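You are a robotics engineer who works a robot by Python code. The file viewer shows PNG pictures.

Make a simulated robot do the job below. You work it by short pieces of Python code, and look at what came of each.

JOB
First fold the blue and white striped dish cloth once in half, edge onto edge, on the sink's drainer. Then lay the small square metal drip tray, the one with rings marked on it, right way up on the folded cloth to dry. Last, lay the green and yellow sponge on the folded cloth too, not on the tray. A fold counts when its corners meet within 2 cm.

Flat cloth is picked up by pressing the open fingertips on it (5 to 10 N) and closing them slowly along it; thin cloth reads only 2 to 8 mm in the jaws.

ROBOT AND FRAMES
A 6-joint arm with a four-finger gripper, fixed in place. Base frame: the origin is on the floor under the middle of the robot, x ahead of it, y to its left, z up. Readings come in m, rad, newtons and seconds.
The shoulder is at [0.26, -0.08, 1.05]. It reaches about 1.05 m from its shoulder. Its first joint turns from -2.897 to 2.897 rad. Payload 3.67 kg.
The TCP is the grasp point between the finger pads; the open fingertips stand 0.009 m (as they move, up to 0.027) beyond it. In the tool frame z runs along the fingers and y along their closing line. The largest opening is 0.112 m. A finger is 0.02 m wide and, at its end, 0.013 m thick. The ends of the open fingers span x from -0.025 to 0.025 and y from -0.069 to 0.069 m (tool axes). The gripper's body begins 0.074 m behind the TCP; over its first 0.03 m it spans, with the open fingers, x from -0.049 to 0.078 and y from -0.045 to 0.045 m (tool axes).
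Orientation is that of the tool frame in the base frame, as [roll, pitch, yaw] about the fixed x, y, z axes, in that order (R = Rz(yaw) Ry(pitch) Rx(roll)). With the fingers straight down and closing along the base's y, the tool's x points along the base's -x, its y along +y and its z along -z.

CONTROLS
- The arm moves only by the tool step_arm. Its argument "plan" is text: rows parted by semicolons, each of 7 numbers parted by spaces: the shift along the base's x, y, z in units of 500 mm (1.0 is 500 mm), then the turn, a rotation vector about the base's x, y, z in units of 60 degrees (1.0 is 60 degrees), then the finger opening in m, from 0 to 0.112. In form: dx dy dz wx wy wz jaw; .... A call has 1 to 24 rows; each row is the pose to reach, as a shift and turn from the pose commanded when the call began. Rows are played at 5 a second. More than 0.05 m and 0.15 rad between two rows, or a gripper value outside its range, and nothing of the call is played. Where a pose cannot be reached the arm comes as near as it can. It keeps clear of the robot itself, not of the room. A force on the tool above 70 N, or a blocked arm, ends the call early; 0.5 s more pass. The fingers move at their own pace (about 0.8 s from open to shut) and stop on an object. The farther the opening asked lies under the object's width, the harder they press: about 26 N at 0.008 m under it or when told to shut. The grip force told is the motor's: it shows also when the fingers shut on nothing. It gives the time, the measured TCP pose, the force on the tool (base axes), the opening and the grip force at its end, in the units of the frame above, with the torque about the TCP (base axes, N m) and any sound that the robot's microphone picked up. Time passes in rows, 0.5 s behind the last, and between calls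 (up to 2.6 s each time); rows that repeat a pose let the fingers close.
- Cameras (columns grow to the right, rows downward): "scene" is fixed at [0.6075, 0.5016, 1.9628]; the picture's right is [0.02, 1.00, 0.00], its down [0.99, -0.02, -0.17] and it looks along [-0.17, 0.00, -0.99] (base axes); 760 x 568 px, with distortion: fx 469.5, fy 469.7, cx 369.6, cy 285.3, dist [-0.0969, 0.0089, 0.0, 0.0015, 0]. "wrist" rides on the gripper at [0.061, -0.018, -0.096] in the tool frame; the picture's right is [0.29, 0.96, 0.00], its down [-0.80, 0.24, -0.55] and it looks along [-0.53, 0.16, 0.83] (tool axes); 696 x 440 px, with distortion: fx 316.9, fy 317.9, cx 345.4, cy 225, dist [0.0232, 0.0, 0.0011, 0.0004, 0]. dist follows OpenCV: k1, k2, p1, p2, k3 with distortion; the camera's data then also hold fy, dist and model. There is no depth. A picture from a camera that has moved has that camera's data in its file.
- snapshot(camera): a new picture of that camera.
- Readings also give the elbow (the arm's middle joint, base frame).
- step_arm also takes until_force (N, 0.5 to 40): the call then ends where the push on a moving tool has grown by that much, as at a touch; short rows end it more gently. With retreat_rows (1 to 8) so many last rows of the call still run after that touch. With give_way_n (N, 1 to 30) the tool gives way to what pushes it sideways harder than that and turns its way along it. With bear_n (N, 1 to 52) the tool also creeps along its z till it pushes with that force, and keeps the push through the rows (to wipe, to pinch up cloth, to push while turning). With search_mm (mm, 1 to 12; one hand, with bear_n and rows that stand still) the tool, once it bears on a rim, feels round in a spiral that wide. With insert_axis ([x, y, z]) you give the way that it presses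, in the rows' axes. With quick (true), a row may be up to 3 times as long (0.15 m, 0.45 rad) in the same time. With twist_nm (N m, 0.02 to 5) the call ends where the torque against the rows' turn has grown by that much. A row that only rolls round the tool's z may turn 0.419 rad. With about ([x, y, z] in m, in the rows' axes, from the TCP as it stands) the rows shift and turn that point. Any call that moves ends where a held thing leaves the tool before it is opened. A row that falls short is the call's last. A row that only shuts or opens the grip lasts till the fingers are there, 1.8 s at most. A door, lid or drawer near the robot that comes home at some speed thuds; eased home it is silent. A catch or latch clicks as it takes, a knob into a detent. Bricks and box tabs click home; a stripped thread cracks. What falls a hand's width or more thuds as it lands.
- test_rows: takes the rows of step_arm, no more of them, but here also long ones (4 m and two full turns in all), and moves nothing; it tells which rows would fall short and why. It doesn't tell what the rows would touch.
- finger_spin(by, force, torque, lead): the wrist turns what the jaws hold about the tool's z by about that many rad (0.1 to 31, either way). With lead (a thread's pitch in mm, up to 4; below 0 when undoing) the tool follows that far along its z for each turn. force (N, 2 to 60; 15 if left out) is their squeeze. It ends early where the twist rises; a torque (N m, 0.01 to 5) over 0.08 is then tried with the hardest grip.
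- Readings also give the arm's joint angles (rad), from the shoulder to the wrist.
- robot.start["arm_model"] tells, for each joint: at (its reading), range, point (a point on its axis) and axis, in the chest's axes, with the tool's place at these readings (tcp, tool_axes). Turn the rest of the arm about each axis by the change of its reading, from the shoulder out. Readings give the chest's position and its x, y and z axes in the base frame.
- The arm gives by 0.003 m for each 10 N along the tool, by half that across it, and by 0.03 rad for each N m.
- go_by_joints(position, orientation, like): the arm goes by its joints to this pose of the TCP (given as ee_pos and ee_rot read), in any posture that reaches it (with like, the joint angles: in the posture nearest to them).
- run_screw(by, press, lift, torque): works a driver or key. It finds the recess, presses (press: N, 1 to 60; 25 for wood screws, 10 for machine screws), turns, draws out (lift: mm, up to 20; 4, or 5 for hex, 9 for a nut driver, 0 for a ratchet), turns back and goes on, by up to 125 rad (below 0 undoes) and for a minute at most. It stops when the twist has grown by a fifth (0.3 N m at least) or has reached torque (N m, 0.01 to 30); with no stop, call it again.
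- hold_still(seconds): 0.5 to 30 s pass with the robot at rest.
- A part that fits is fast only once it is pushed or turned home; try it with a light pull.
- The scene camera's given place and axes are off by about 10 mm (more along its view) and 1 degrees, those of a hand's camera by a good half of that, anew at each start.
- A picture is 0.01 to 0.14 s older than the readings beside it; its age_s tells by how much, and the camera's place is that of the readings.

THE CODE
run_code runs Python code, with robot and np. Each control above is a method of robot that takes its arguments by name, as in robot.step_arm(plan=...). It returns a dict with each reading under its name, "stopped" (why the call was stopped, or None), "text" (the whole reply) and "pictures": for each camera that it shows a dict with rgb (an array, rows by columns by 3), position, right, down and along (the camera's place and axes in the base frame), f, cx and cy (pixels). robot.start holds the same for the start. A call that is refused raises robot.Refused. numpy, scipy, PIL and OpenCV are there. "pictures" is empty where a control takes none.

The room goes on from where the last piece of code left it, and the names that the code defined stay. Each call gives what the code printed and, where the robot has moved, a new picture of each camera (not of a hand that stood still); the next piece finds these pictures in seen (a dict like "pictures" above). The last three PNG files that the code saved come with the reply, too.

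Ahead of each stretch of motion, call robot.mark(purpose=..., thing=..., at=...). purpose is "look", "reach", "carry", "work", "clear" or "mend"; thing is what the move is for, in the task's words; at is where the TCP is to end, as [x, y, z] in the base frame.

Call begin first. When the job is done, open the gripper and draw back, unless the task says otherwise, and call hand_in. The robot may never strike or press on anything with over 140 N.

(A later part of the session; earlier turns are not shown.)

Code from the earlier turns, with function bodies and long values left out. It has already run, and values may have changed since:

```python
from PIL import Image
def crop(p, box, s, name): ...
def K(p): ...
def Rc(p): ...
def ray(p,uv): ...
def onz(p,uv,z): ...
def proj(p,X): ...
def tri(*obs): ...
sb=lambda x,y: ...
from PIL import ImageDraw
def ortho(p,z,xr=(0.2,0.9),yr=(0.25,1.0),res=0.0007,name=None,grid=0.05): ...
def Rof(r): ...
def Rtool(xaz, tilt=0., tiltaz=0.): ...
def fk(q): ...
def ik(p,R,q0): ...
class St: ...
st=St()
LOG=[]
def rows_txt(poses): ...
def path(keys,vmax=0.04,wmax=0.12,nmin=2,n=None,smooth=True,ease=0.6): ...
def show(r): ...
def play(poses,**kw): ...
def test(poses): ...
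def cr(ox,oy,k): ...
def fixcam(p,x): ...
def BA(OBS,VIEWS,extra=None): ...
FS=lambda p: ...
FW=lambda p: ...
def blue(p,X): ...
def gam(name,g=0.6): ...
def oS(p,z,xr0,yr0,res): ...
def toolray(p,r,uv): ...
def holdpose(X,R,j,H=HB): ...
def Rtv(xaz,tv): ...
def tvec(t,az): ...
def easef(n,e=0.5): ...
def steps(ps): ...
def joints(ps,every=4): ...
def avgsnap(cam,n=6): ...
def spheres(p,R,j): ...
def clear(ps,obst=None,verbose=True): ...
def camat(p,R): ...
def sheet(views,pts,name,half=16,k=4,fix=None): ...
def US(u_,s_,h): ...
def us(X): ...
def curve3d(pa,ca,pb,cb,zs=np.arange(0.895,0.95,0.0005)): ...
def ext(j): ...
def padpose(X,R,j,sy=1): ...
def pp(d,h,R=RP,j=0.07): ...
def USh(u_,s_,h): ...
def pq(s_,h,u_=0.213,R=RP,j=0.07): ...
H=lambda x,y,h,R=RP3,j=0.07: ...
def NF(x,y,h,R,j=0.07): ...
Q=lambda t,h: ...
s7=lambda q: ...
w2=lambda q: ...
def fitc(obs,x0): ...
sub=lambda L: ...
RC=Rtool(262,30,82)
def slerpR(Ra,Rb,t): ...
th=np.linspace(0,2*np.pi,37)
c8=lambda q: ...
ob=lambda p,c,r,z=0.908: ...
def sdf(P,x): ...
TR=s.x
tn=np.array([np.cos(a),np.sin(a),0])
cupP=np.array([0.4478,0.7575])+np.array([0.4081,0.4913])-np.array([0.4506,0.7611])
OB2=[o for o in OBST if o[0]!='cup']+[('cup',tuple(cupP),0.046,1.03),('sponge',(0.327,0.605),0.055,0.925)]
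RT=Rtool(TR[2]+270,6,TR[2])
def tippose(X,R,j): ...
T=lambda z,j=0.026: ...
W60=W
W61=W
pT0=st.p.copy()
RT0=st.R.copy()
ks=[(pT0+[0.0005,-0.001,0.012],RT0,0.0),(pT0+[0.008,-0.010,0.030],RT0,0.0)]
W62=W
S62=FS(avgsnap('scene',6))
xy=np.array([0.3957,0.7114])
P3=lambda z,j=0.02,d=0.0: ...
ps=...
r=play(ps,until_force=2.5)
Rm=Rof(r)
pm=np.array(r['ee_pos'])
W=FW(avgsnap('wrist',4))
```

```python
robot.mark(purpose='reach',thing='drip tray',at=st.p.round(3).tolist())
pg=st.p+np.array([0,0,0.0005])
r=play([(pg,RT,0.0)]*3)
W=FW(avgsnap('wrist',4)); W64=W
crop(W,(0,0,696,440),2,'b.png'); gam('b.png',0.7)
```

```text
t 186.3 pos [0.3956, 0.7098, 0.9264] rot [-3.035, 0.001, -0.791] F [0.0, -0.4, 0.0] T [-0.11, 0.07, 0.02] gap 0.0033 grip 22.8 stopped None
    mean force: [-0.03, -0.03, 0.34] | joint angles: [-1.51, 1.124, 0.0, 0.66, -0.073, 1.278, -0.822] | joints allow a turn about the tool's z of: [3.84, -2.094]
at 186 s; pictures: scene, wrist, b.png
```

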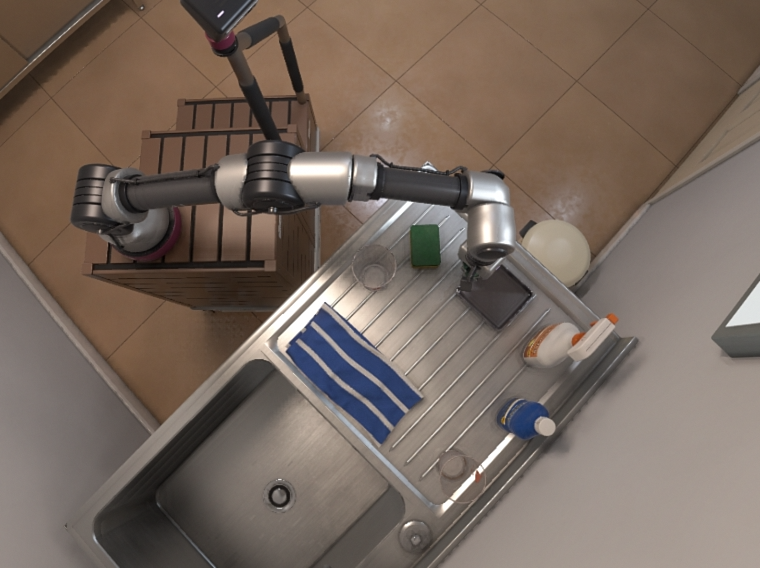

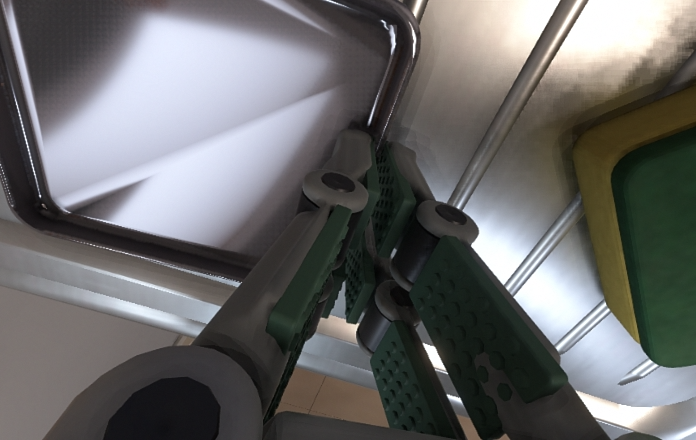

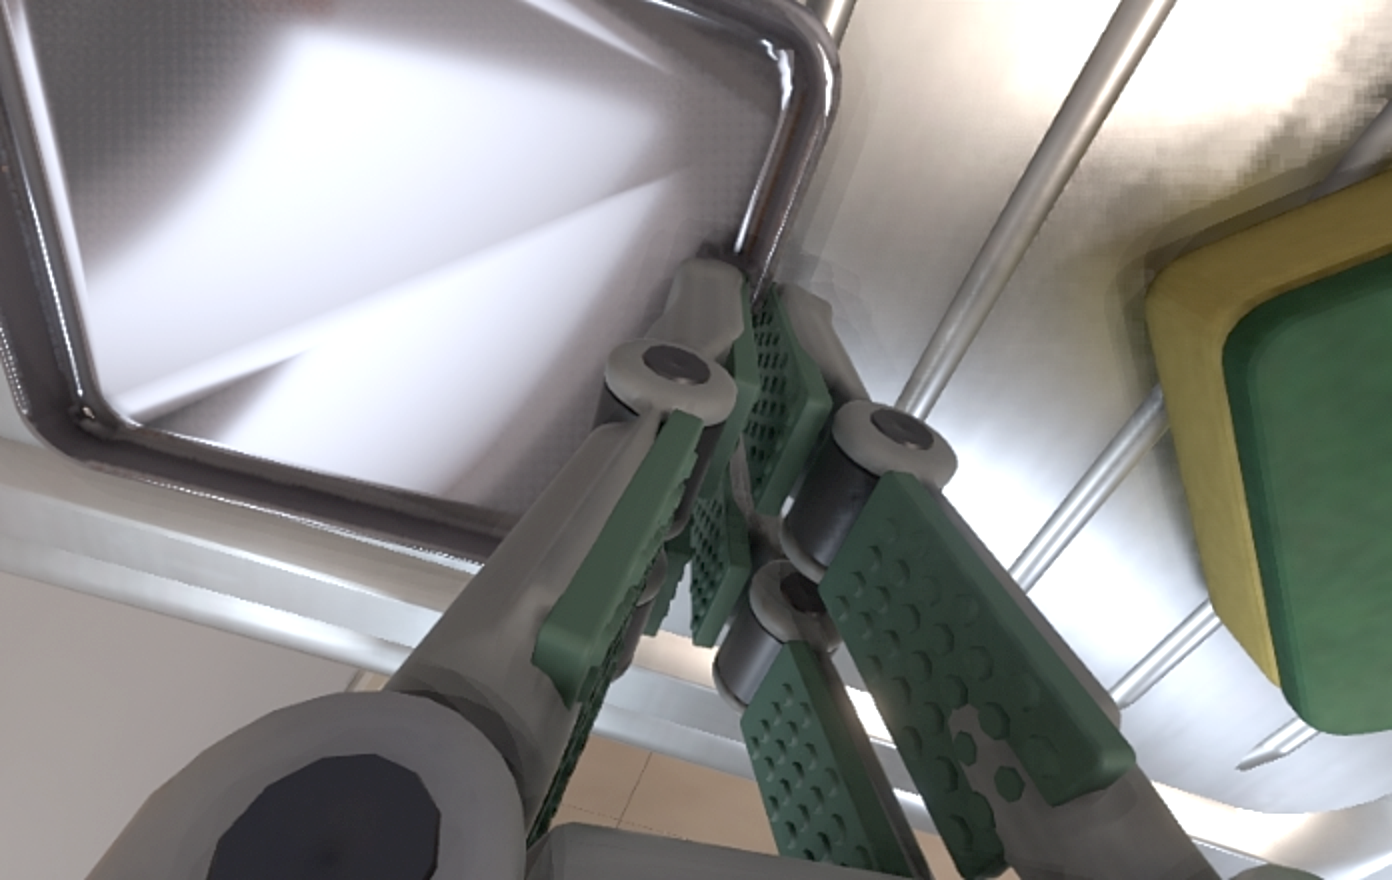

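```python
pT0=st.p.copy()
robot.mark(purpose='carry',thing='drip tray',at=[0.626,0.44,0.93])
ps=[(pT0+[0,0,z],RT,0.0) for z in (0.002,0.005,0.008,0.010,0.010,0.010)]
r=play(ps)
W=FW(avgsnap('wrist',4)); W65=W
crop(W,(0,0,696,440),2,'b.png'); gam('b.png',0.7)
```

```text
t 187.6 pos [0.3952, 0.7113, 0.9353] rot [-3.035, 0.001, -0.791] F [0.8, -1.2, -1.0] T [-0.05, 0.06, 0.01] gap 0.0033 grip 22.9 stopped None
    mean force: [0.19, -0.28, -1.14] | joint angles: [-1.508, 1.119, 0.0, 0.641, -0.073, 1.3, -0.826] | joints allow a turn about the tool's z of: [3.84, -2.094]
at 188 s; pictures: scene, wrist, b.png
```

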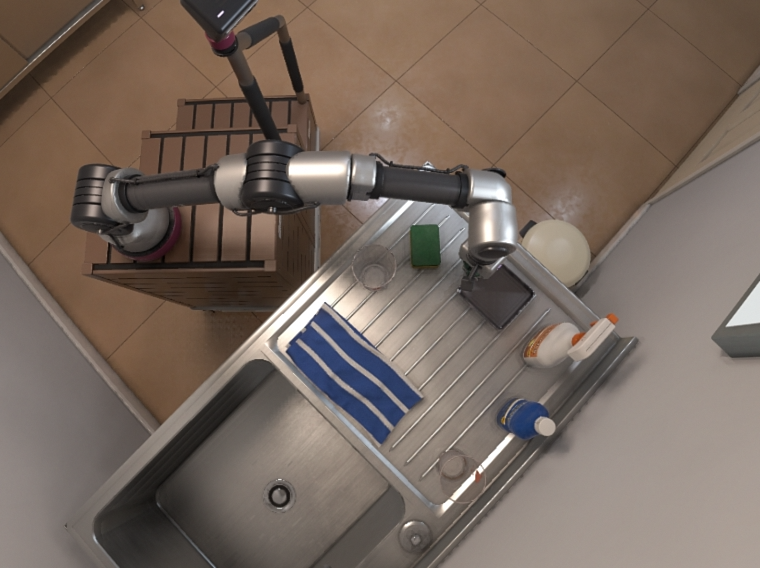

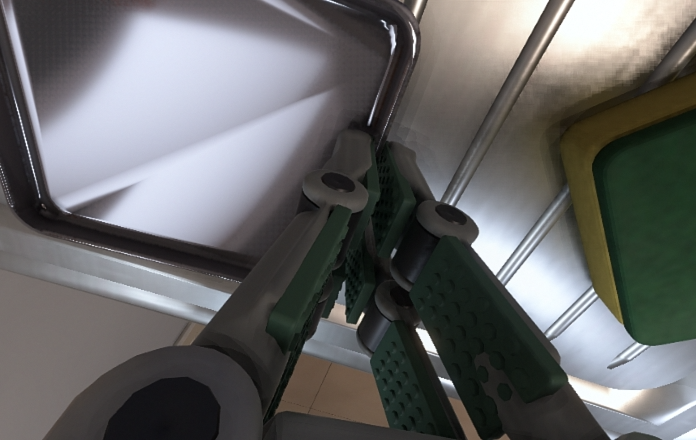

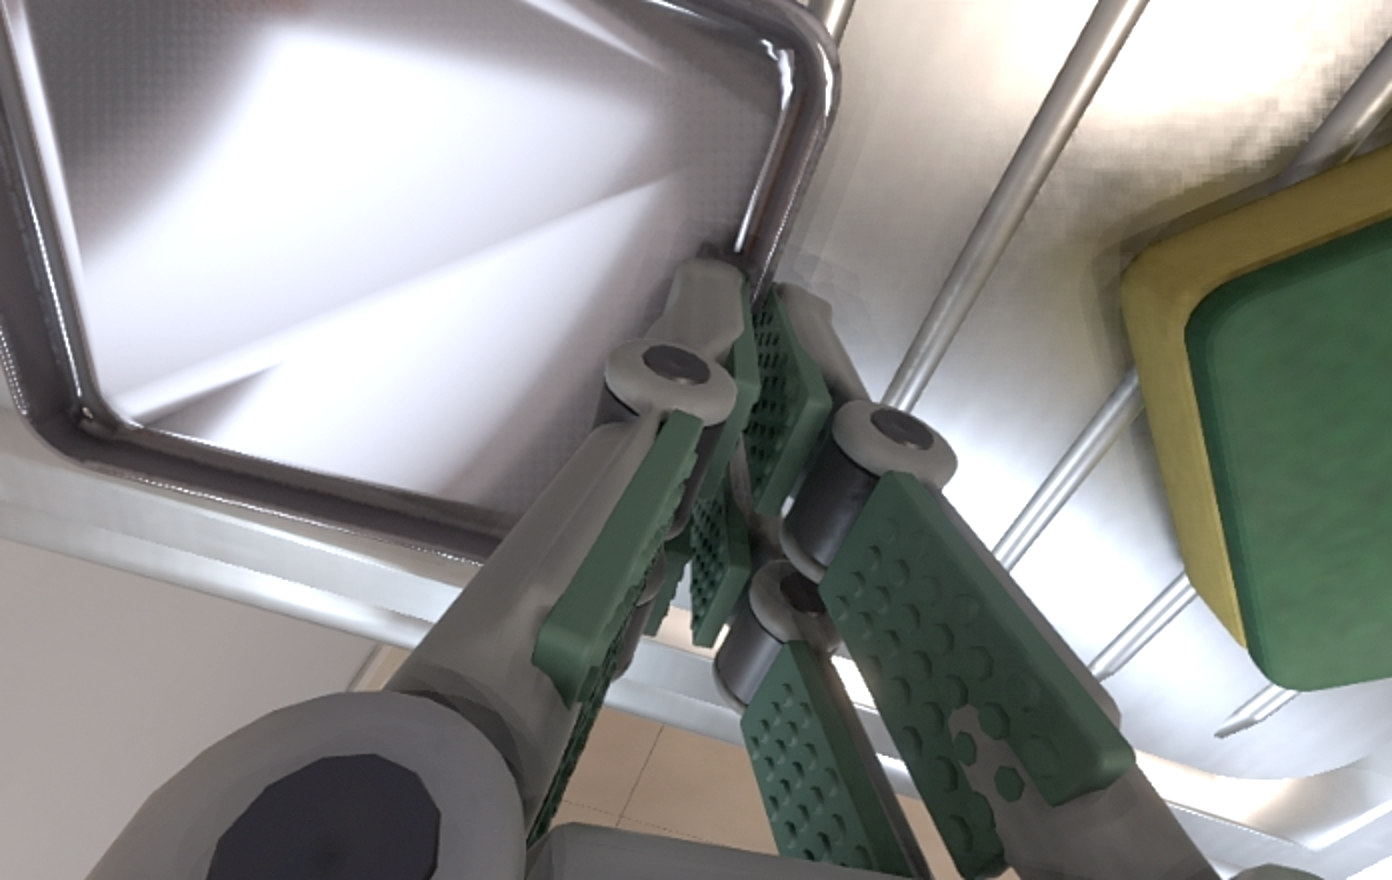

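```python
r=st.last; Rm=Rof(r); pm=np.array(r['ee_pos'])
crop(W65,(0,0,440,300),3,'b.png'); gam('b.png',0.7)
def outline(c,Rt,n=200):
    pts=[]; a_,b_,rc=TR[3],TR[4],0.009
    for k,(sx,sy) in enumerate([(1,1),(-1,1),(-1,-1),(1,-1)]):
        for t in np.linspace(0,np.pi/2,6)+k*np.pi/2: pts.append([sx*(a_-rc)+rc*np.cos(t),sy*(b_-rc)+rc*np.sin(t),0])
    pts=np.array(pts+[pts[0]]); out=np.concatenate([np.linspace(p,q,max(2,int(np.linalg.norm(p-q)/0.001))) for p,q in zip(pts,pts[1:])])
    return c+out@Rt.T
def traypose(x,base):  # x: tilt,yaw,dn,dt,dz about near wall top
    a=np.radians(TR[2]+x[1]); n=np.array([np.cos(a),np.sin(a),0]); t=np.array([-np.sin(a),np.cos(a),0]); b=np.radians(x[0])
    n2=n*np.cos(b)+np.array([0,0,1])*np.sin(b); Rt=np.array([n2,t,np.cross(n2,t)]).T
    return base+n*x[2]+t*x[3]+np.array([0,0,x[4]])+n2*TR[3],Rt
def fittray(Wp,pts,base):
    def f(x):
        uv=proj(Wp,outline(*traypose(x,base)))
        return [np.sort(np.linalg.norm(uv-np.array(w2(q)),axis=1))[:1].mean() for q in pts]+[x[4]*2000]
    from scipy.optimize import minimize
    s=minimize(lambda y:np.sum(np.square(f(y*[1,1,.001,.001,.001]))),[3,0,0,0,0],method='Nelder-Mead',options=dict(maxiter=3000,initial_simplex=np.vstack([[3,0,0,0,0],np.array([3,0,0,0,0])+np.eye(5)*1.5])))
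    return s.x*[1,1,.001,.001,.001],np.round(f(s.x*[1,1,.001,.001,.001]),1)
b0=np.array([TR[0],TR[1],TR[5]])-tn*TR[3]
print(fittray(W60,[(0,168),(30,285),(62,400),(110,440),(300,498),(470,550),(832,120),(805,210),(790,5)],b0))
x65,res=fittray(W65,[(0,335),(22,412),(75,462),(270,512),(470,566),(834,120),(806,210),(800,5)],b0+[0,0,0.009]); print(x65,res)
cT,RtT=traypose(x65,b0+[0,0,0.009])
I=Image.open('b.png'); d=ImageDraw.Draw(I)
for q in (proj(W65,outline(cT,RtT))[::6]+0.5)*3: d.ellipse([q[0]-1.5,q[1]-1.5,q[0]+1.5,q[1]+1.5],fill=(255,0,0))
I.save('b.png'); print(cT,pm)
```

```text
(array([-0.0029,  0.1077, -0.0026, -0.0018,  0.0004]), array([1.3, 0.8, 1.7, 2.2, 0.6, 1.1, 1.9, 1.9, 0.9, 0.7]))
[ 4.8426  0.7114 -0.0026 -0.0028  0.0015] [0.4 1.1 2.1 0.5 4.7 1.8 1.6 2.5 3. ]
[0.4441 0.7559 0.9227] [0.3952 0.7113 0.9353]
at 188 s; pictures: b.png
```

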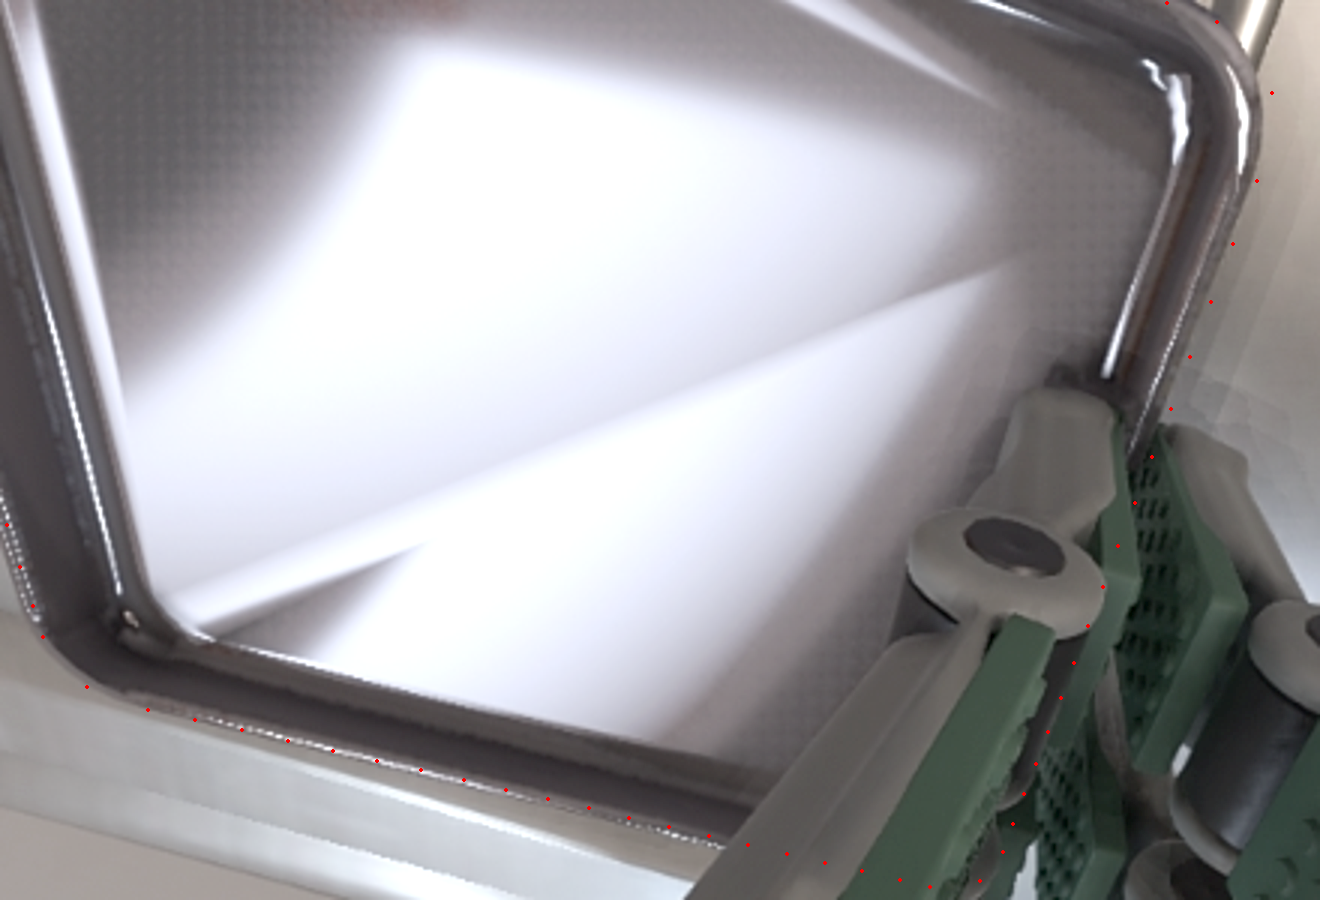

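```python
cb_tool=Rm.T@(cT-0.0111*RtT[:,2]-pm); print(cb_tool)
RT2=Rtool(TR[2]+270,1.4,TR[2])
ctr=np.array([0.6626,0.4801])
def TP(xy,zb,R=RT2): return (np.array([xy[0],xy[1],zb])-R@cb_tool,R,0.0)
c0=(cT-0.0111*RtT[:,2])[:2]
bow=np.array([0.767,0.641])*0.012
ks=[TP(c0+0.06*(ctr-c0),0.930,slerpR(RT,RT2,0.1)),TP(c0+0.5*(ctr-c0)+bow,0.938,slerpR(RT,RT2,0.55)),TP(c0+0.93*(ctr-c0),0.931),TP(ctr,0.915)]
ps=path(ks,vmax=0.025,ease=0.9); print(len(ps),steps(ps),ps[-1][0]); clear(ps,OB2); test(ps)
for p,R,j in ps[::2]:
    c=p+R@cb_tool; print(c.round(3),[round(float(np.hypot(*(c[:2]-np.array(o[1])))-o[2]-0.09),3) for o in OB2])
```

```text
[ 0.0027 -0.0642  0.0306]
22 (np.float64(0.024730621183109015), 0.007241436996409102) [0.6145 0.4364 0.944 ]
{'cup2': (0.19, 14), 'blue': (0.198, 8), 'spray': (0.12, 2), 'cup': (0.042, 11), 'sponge': (0.045, 0)}
every row is in reach
[0.447 0.754 0.915] [0.249, 0.132, 0.005, 0.133, 0.046]
[0.455 0.744 0.928] [0.239, 0.126, 0.007, 0.125, 0.044]
[0.472 0.724 0.933] [0.218, 0.115, 0.013, 0.11, 0.043]
[0.498 0.697 0.936] [0.187, 0.1, 0.027, 0.093, 0.049]
[0.53  0.664 0.938] [0.151, 0.09, 0.053, 0.08, 0.067]
[0.563 0.627 0.938] [0.119, 0.091, 0.089, 0.074, 0.091]
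[0.59  0.587 0.937] [0.098, 0.107, 0.13, 0.074, 0.119]
[0.615 0.548 0.935] [0.089, 0.131, 0.172, 0.082, 0.149]
[0.636 0.516 0.933] [0.088, 0.155, 0.208, 0.096, 0.176]
[0.651 0.494 0.929] [0.089, 0.172, 0.233, 0.11, 0.198]
[0.661 0.482 0.917] [0.091, 0.182, 0.247, 0.119, 0.211]
at 188 s; pictures: scene, wrist
```

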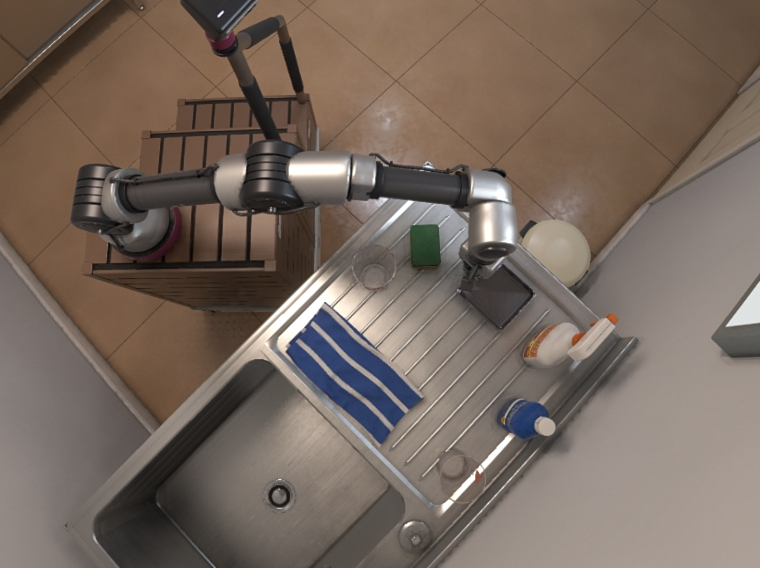

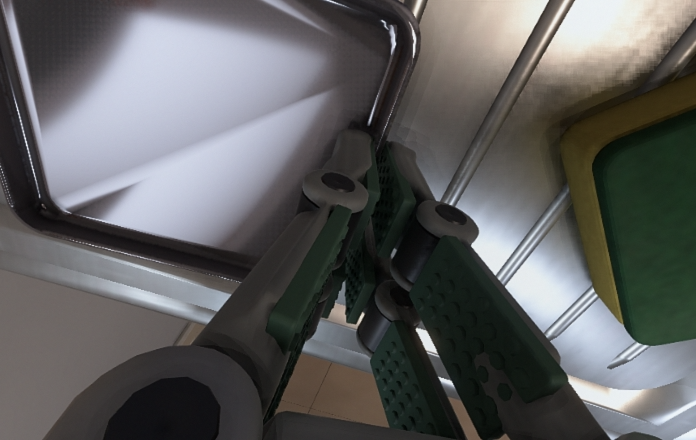

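```python
ks[-1]=TP(ctr,0.917)
ps=path(ks,vmax=0.025,ease=0.9)
robot.mark(purpose='carry',thing='drip tray',at=TP(ctr,0.8995)[0].round(3).tolist())
r=play(ps)
W=FW(avgsnap('wrist',4)); W66=W; S66=FS(avgsnap('scene',6))
crop(W,(0,0,696,440),2,'b.png'); gam('b.png',0.7)
ortho(S66,0.905,xr=(0.42,0.82),yr=(0.24,0.64),res=0.0004,name='a.png',grid=0.02); gam('a.png',0.75)
```

```text
t 192.3 pos [0.6147, 0.4384, 0.9449] rot [-3.113, 0.0, -0.792] F [-0.9, 0.0, -1.8] T [-0.04, 0.07, 0.01] gap 0.0033 grip 23.4 stopped None
    joint angles: [-1.086, 0.635, 0.0, 1.553, -0.012, 0.923, -1.257] | joints allow a turn about the tool's z of: [4.189, -1.745]
at 192 s; pictures: scene, wrist, b.png, a.png
```

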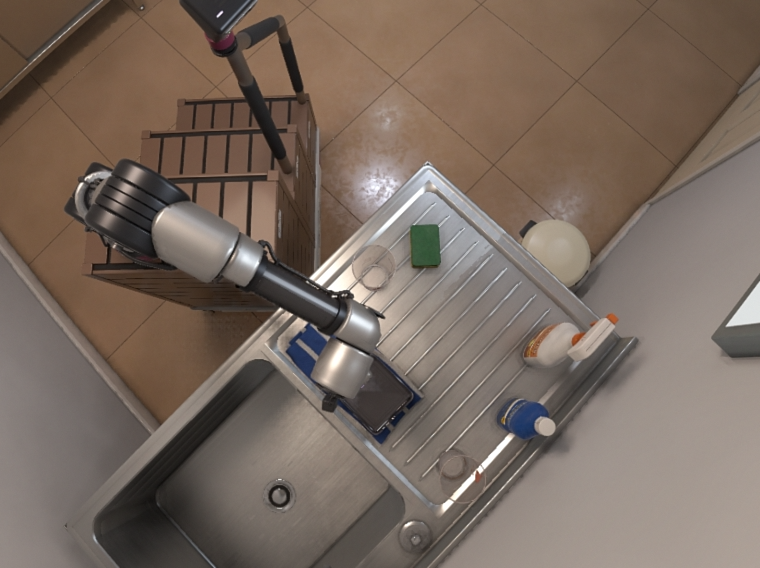

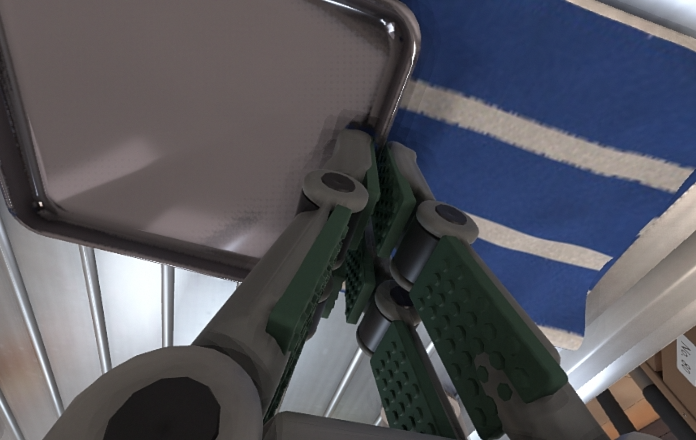

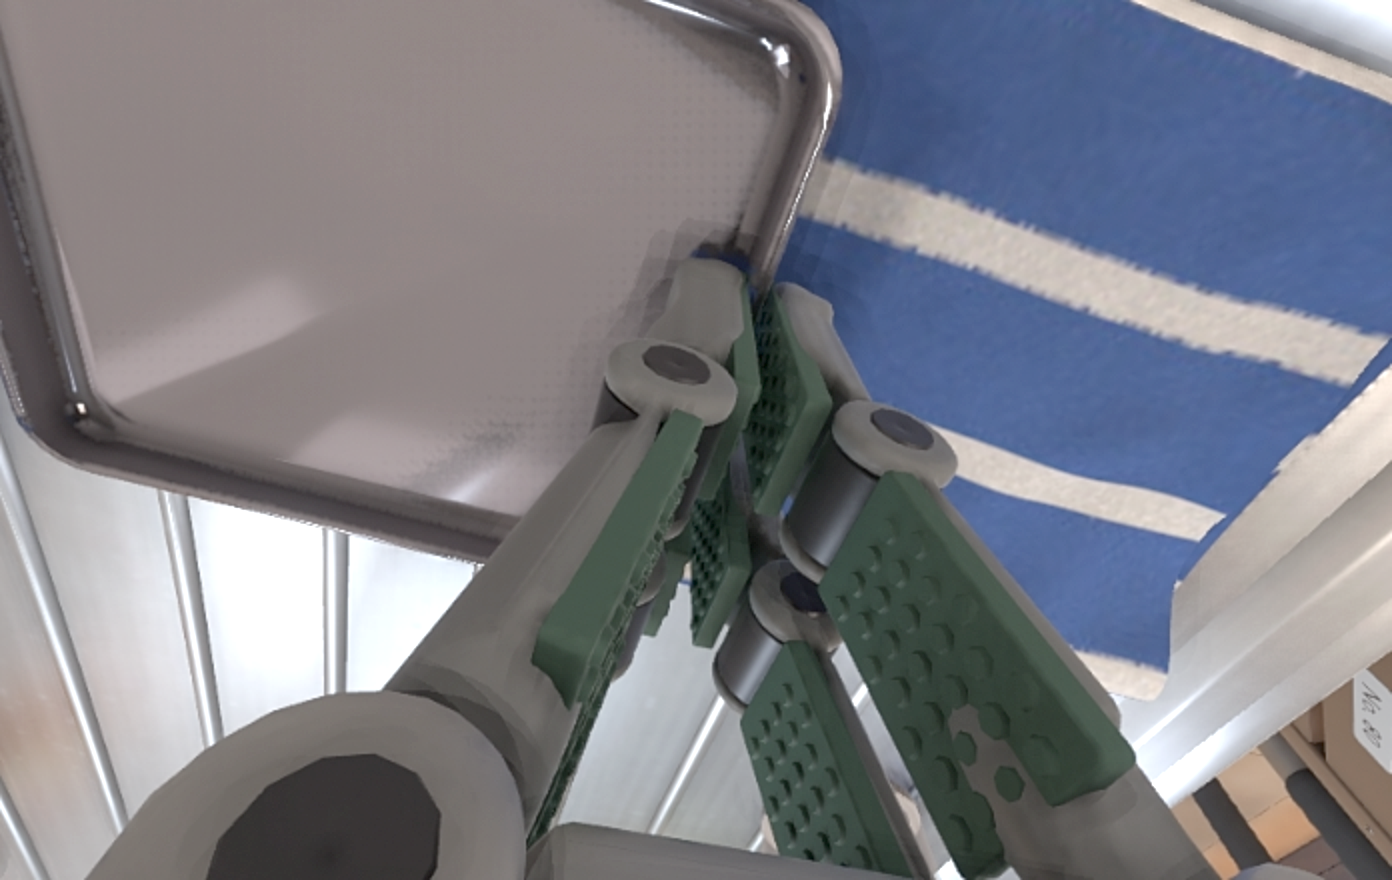

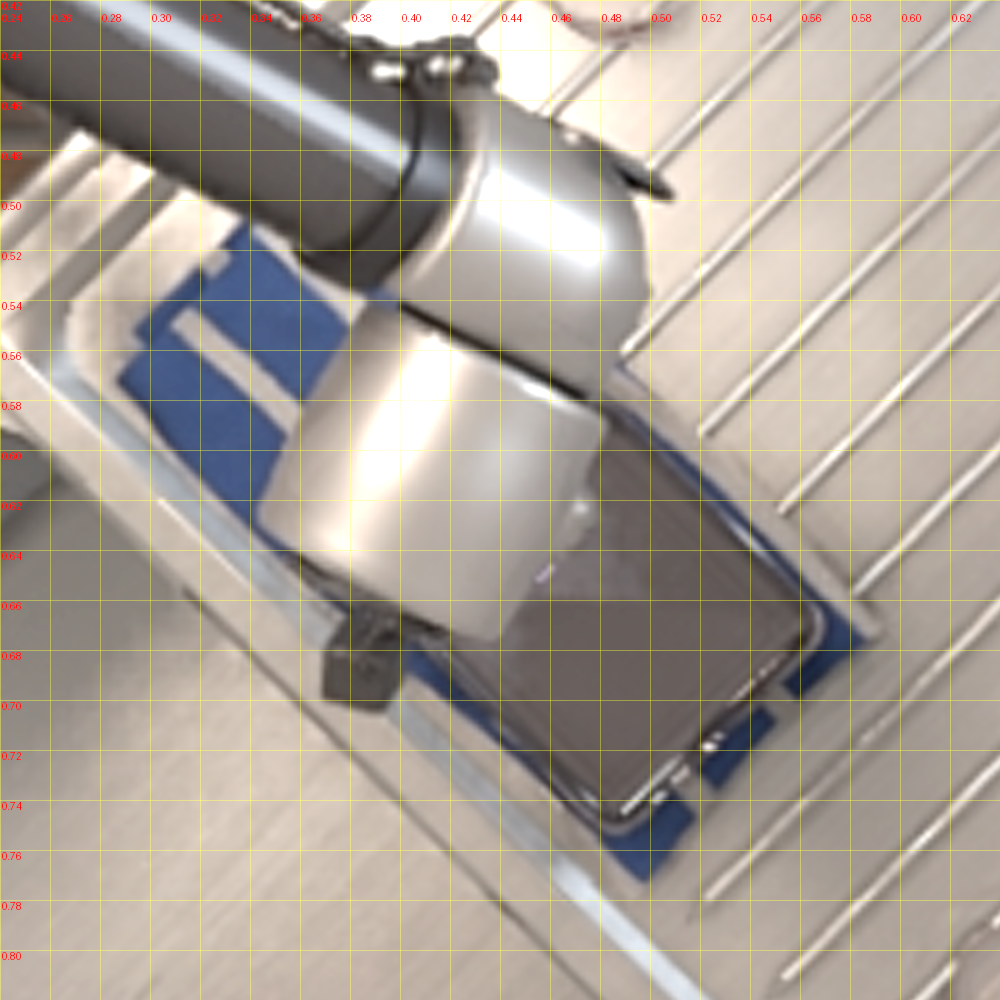

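```python
sh=np.array([-0.003,-0.001,0])
p0=st.p.copy()
ps=[(p0+sh*min(1,i/2)+[0,0,-dz],RT2,0.0) for i,dz in enumerate((0.003,0.007,0.011,0.014,0.016,0.018,0.0195,0.021,0.0225),1)]
r=play(ps,until_force=2.2)
W=FW(avgsnap('wrist',4)); W67=W; S67=FS(avgsnap('scene',6))
crop(W,(0,0,696,440),2,'b.png'); gam('b.png',0.7)
ortho(S67,0.905,xr=(0.42,0.82),yr=(0.24,0.64),res=0.0004,name='a.png',grid=0.02); gam('a.png',0.75)
Rm=Rof(r); pm=np.array(r['ee_pos']); print(pm+Rm@cb_tool)
```

```text
t 194.6 pos [0.6105, 0.4353, 0.9265] rot [-3.111, -0.002, -0.792] F [-1.0, 1.1, 0.1] T [-0.08, -0.04, 0.02] gap 0.0033 grip 22.6 stopped stopped in row 9: the force on the tool changed by as much as was asked; the commanded pose now lies on the row's line, as far along as the tool got
    joint angles: [-1.089, 0.651, 0.0, 1.58, -0.016, 0.881, -1.25] | joints allow a turn about the tool's z of: [4.189, -1.745] | stopped in row 9: the force on the tool changed by as much as was asked; the commanded pose now lies on the row's line, as far along as the tool got
[0.6587 0.4791 0.8979]
at 195 s; pictures: scene, wrist, b.png, a.png
```

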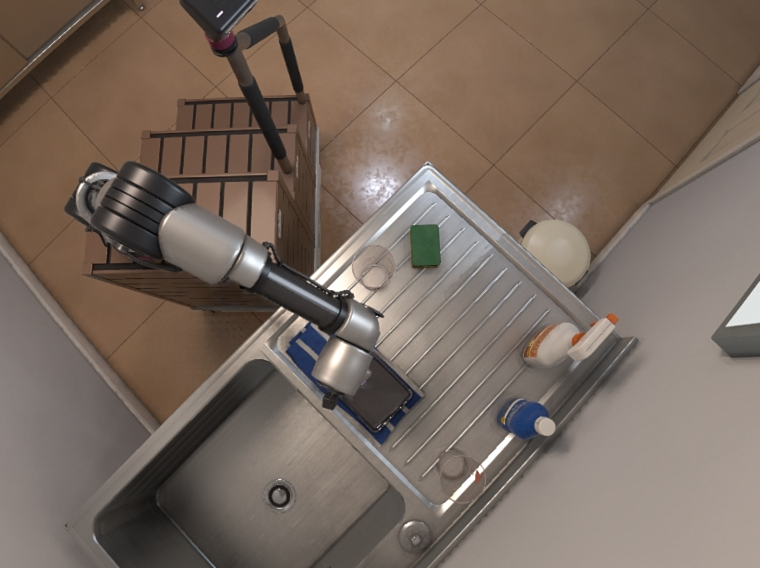

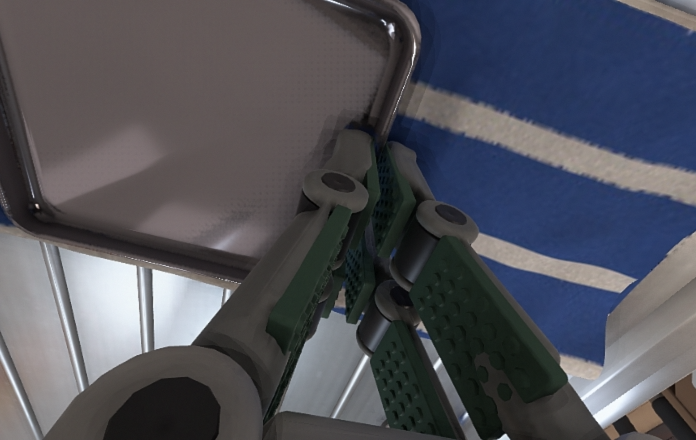

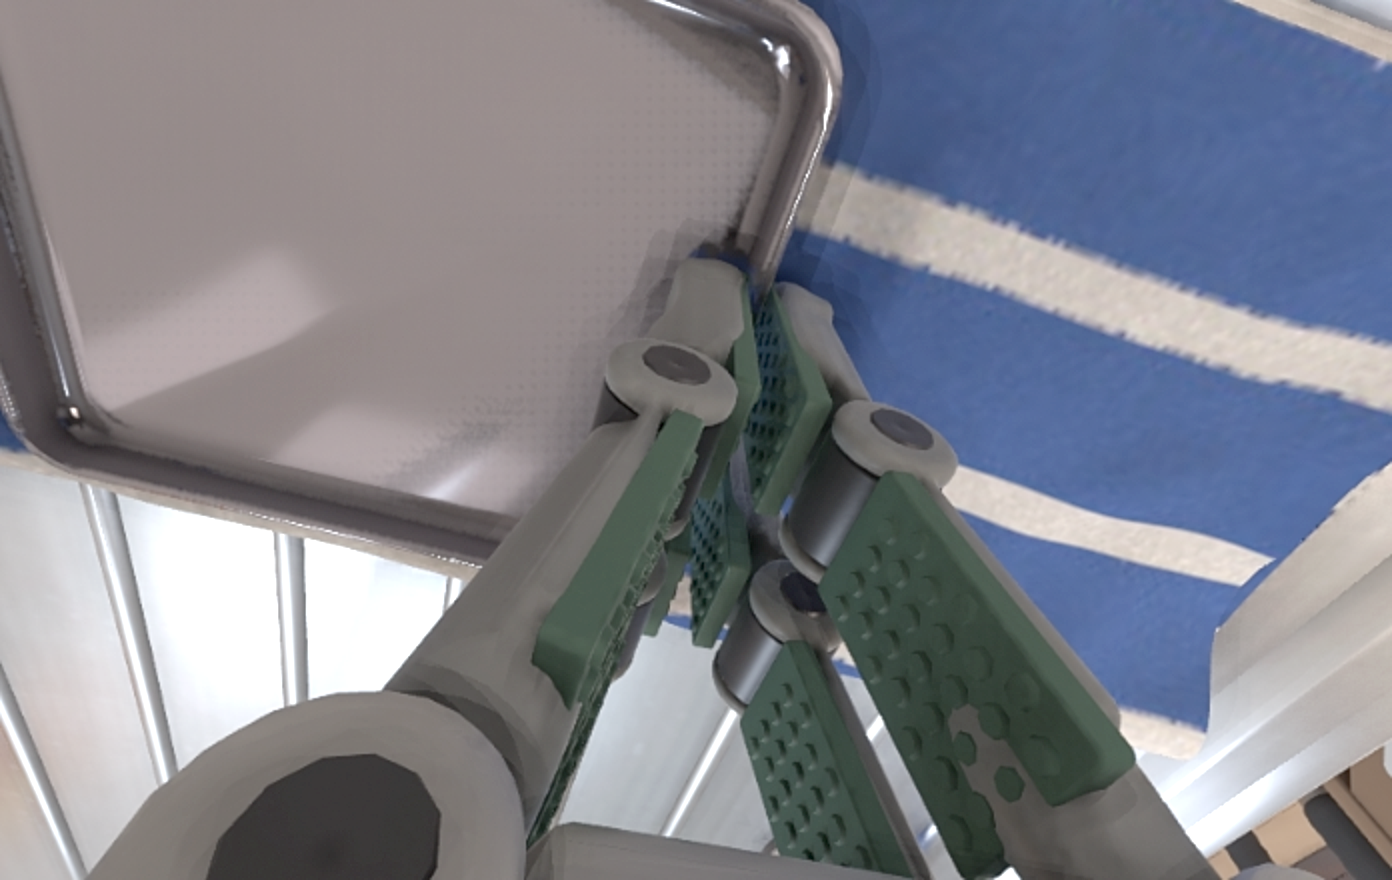

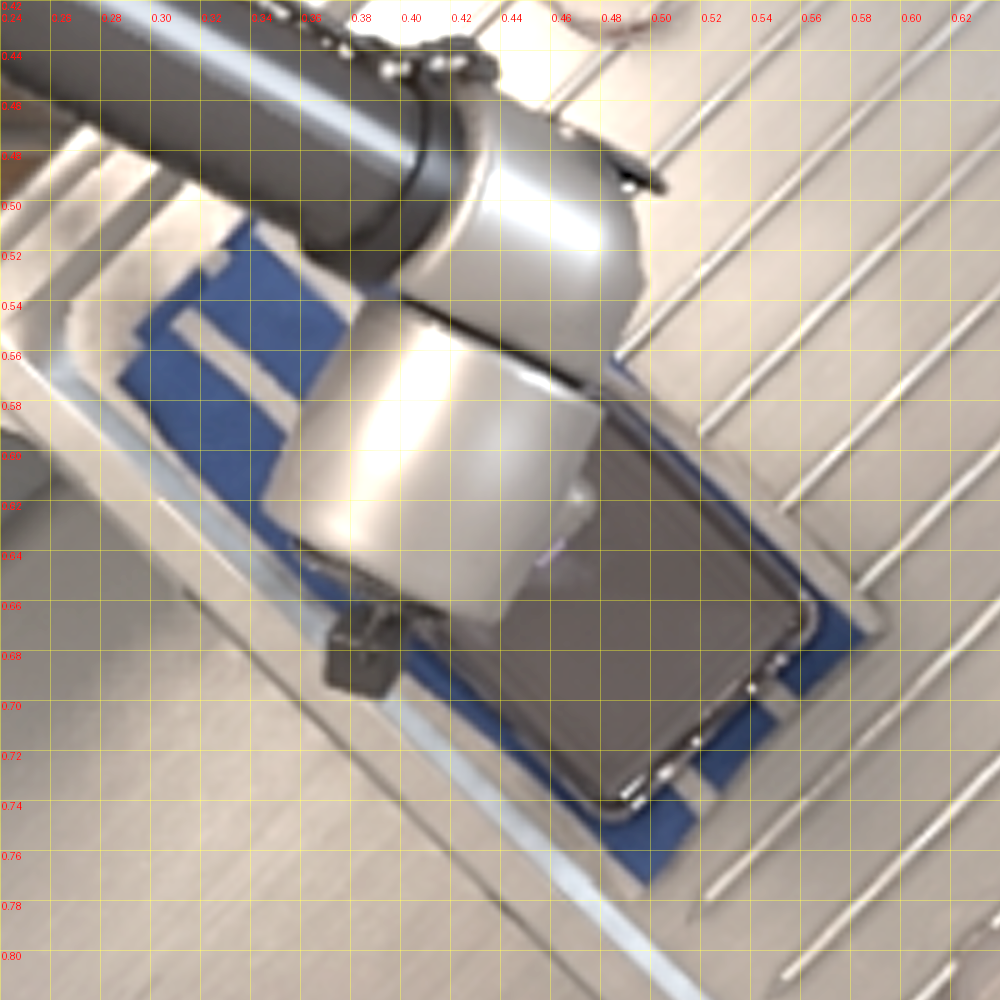

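```python
box=(340,235,410,300)
crop(S62,box,14,'a.png')
I=Image.open('a.png'); d=ImageDraw.Draw(I)
rimP=np.array([cupP[0]-0.001,cupP[1],1.026])
for c,rr in ((rimP,0.0445),(np.array([rimP[0],rimP[1],0.897]),0.031)):
    for q in (proj(S62,c+rr*np.c_[np.cos(th),np.sin(th),0*th])-box[:2]+0.5)*14: d.ellipse([q[0]-2,q[1]-2,q[0]+2,q[1]+2],fill=(255,0,0))
I.save('a.png')
st.R=RT2
gP2=rimP+0.010*RC[:,2]; preP=gP2-0.062*RC[:,2]
pR=st.p+np.array([0,0,0.001])
p0=(st.p.copy(),st.R.copy(),st.j); st.p,st.j=pR,0.014
ksP=[(pR+[-0.001,0,0.025],RT2,0.014),(np.array([0.555,0.44,1.035]),slerpR(RT2,RC,0.35),0.05),(np.array([0.47,0.45,1.085]),slerpR(RT2,RC,0.75),0.095),(preP,RC,0.112)]
ps=path(ksP,vmax=0.032,wmax=0.125,ease=0.6); print(len(ps),steps(ps),preP); clear(ps,OB2); joints(ps)
for i in range(6,len(ps)): clear(ps[i:i+1],[o for o in OB2 if o[0]=='cup'])
st.p,st.R,st.j=p0
```

```text
13 (np.float64(0.030062843286652416), 0.13671806063062192) [0.4007 0.462  1.071 ]
{'cup2': (0.2, 0), 'blue': (0.274, 0), 'spray': (0.312, 0), 'cup': (0.016, 11), 'sponge': (0.139, 12)}
0 [0.6102 0.4353 0.9402] [-1.09  0.64  0.    1.56 -0.01  0.92 -1.26] 0.0 wrist [0.606 0.431 1.177]
4 [0.5671 0.4389 1.0233] [-1.12  0.46  0.    1.62  0.1   0.93 -1.04] 0.0 wrist [0.571 0.402 1.257]
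8 [0.4757 0.4492 1.0847] [-1.26  0.23  0.    1.82  0.16  0.72 -0.54] 0.0 wrist [0.473 0.359 1.303]
12 [0.4007 0.462  1.071 ] [-1.44  0.16  0.    2.03 -0.01  0.42  0.02] 0.0 wrist [0.384 0.345 1.276]
{'cup': (0.031, 0)}
{'cup': (0.023, 0)}
{'cup': (0.021, 0)}
{'cup': (0.019, 0)}
{'cup': (0.017, 0)}
{'cup': (0.016, 0)}
{'cup': (0.018, 0)}
at 195 s; pictures: a.png
```

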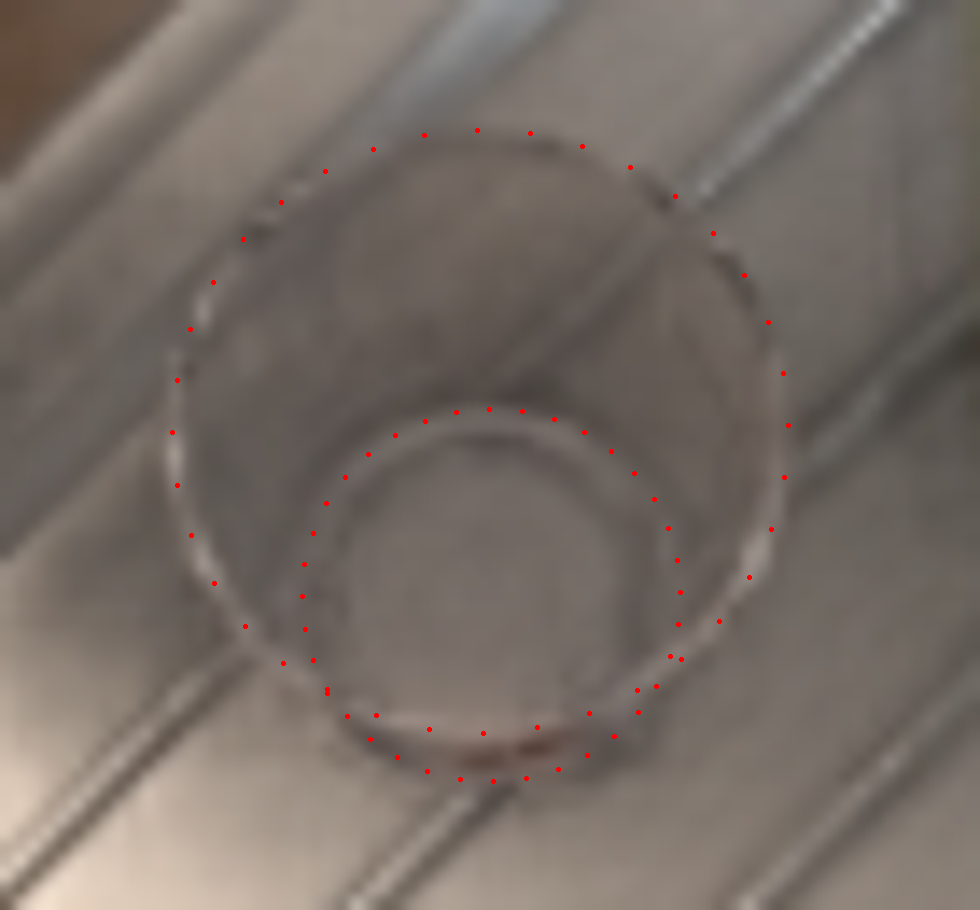

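```python
robot.mark(purpose='clear',thing='drip tray',at=(pR+[0,0,0.025]).round(3).tolist())
r=play([(pR,RT2,0.014)]*2)
assert r['finger_gap']>0.011
rimP=np.array([0.4045,0.487,1.026]); gP2=rimP+0.010*RC[:,2]; preP=gP2-0.064*RC[:,2]
ksP=[(pR+[-0.001,0,0.025],RT2,0.014),(np.array([0.555,0.44,1.04]),slerpR(RT2,RC,0.35),0.05),(np.array([0.47,0.45,1.092]),slerpR(RT2,RC,0.75),0.095),(preP,RC,0.112)]
ps=path(ksP,vmax=0.030,wmax=0.12,ease=0.7); print(len(ps),steps(ps)); clear(ps,OB2)
robot.mark(purpose='reach',thing='clear cup (to put it back)',at=gP2.round(3).tolist())
r=play(ps)
W=FW(avgsnap('wrist',4)); W68=W; S68=FS(avgsnap('scene',10))
crop(W,(0,0,696,440),2,'b.png'); gam('b.png',0.7)
I=Image.open('b.png'); d=ImageDraw.Draw(I)
for c,rr in ((rimP,0.045),(np.array([rimP[0],rimP[1],0.897]),0.031)):
    for q in proj(W,c+rr*np.c_[np.cos(th),np.sin(th),0*th])*2+0.5: d.ellipse([q[0]-1.5,q[1]-1.5,q[0]+1.5,q[1]+1.5],fill=(255,0,0))
I.save('b.png')
ortho(S68,0.901,xr=(0.42,0.82),yr=(0.24,0.64),res=0.0004,name='a.png',grid=0.02); gam('a.png',0.75)
```

```text
t 195.3 pos [0.6121, 0.437, 0.9277] rot [-3.112, -0.003, -0.792] F [0.4, -0.4, 1.9] T [0.02, -0.02, -0.06] gap 0.0138 grip 0.0 stopped None
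    joint angles: [-1.089, 0.651, 0.0, 1.578, -0.016, 0.885, -1.25] | joints allow a turn about the tool's z of: [4.189, -1.745]
14 (np.float64(0.030289797443283854), 0.12743488029355438)
{'cup2': (0.2, 0), 'blue': (0.274, 0), 'spray': (0.312, 0), 'cup': (0.019, 12), 'sponge': (0.141, 13)}
t 198.6 pos [0.4011, 0.4601, 1.0733] rot [-3.141, 0.522, -1.713] F [-0.3, -0.5, 0.1] T [0.03, -0.05, -0.01] gap 0.1119 grip 0.0 stopped None
    joint angles: [-1.445, 0.152, 0.0, 2.037, -0.028, 0.429, 0.038] | joints allow a turn about the tool's z of: [2.967, -2.967]
at 199 s; pictures: scene, wrist, b.png, a.png
```

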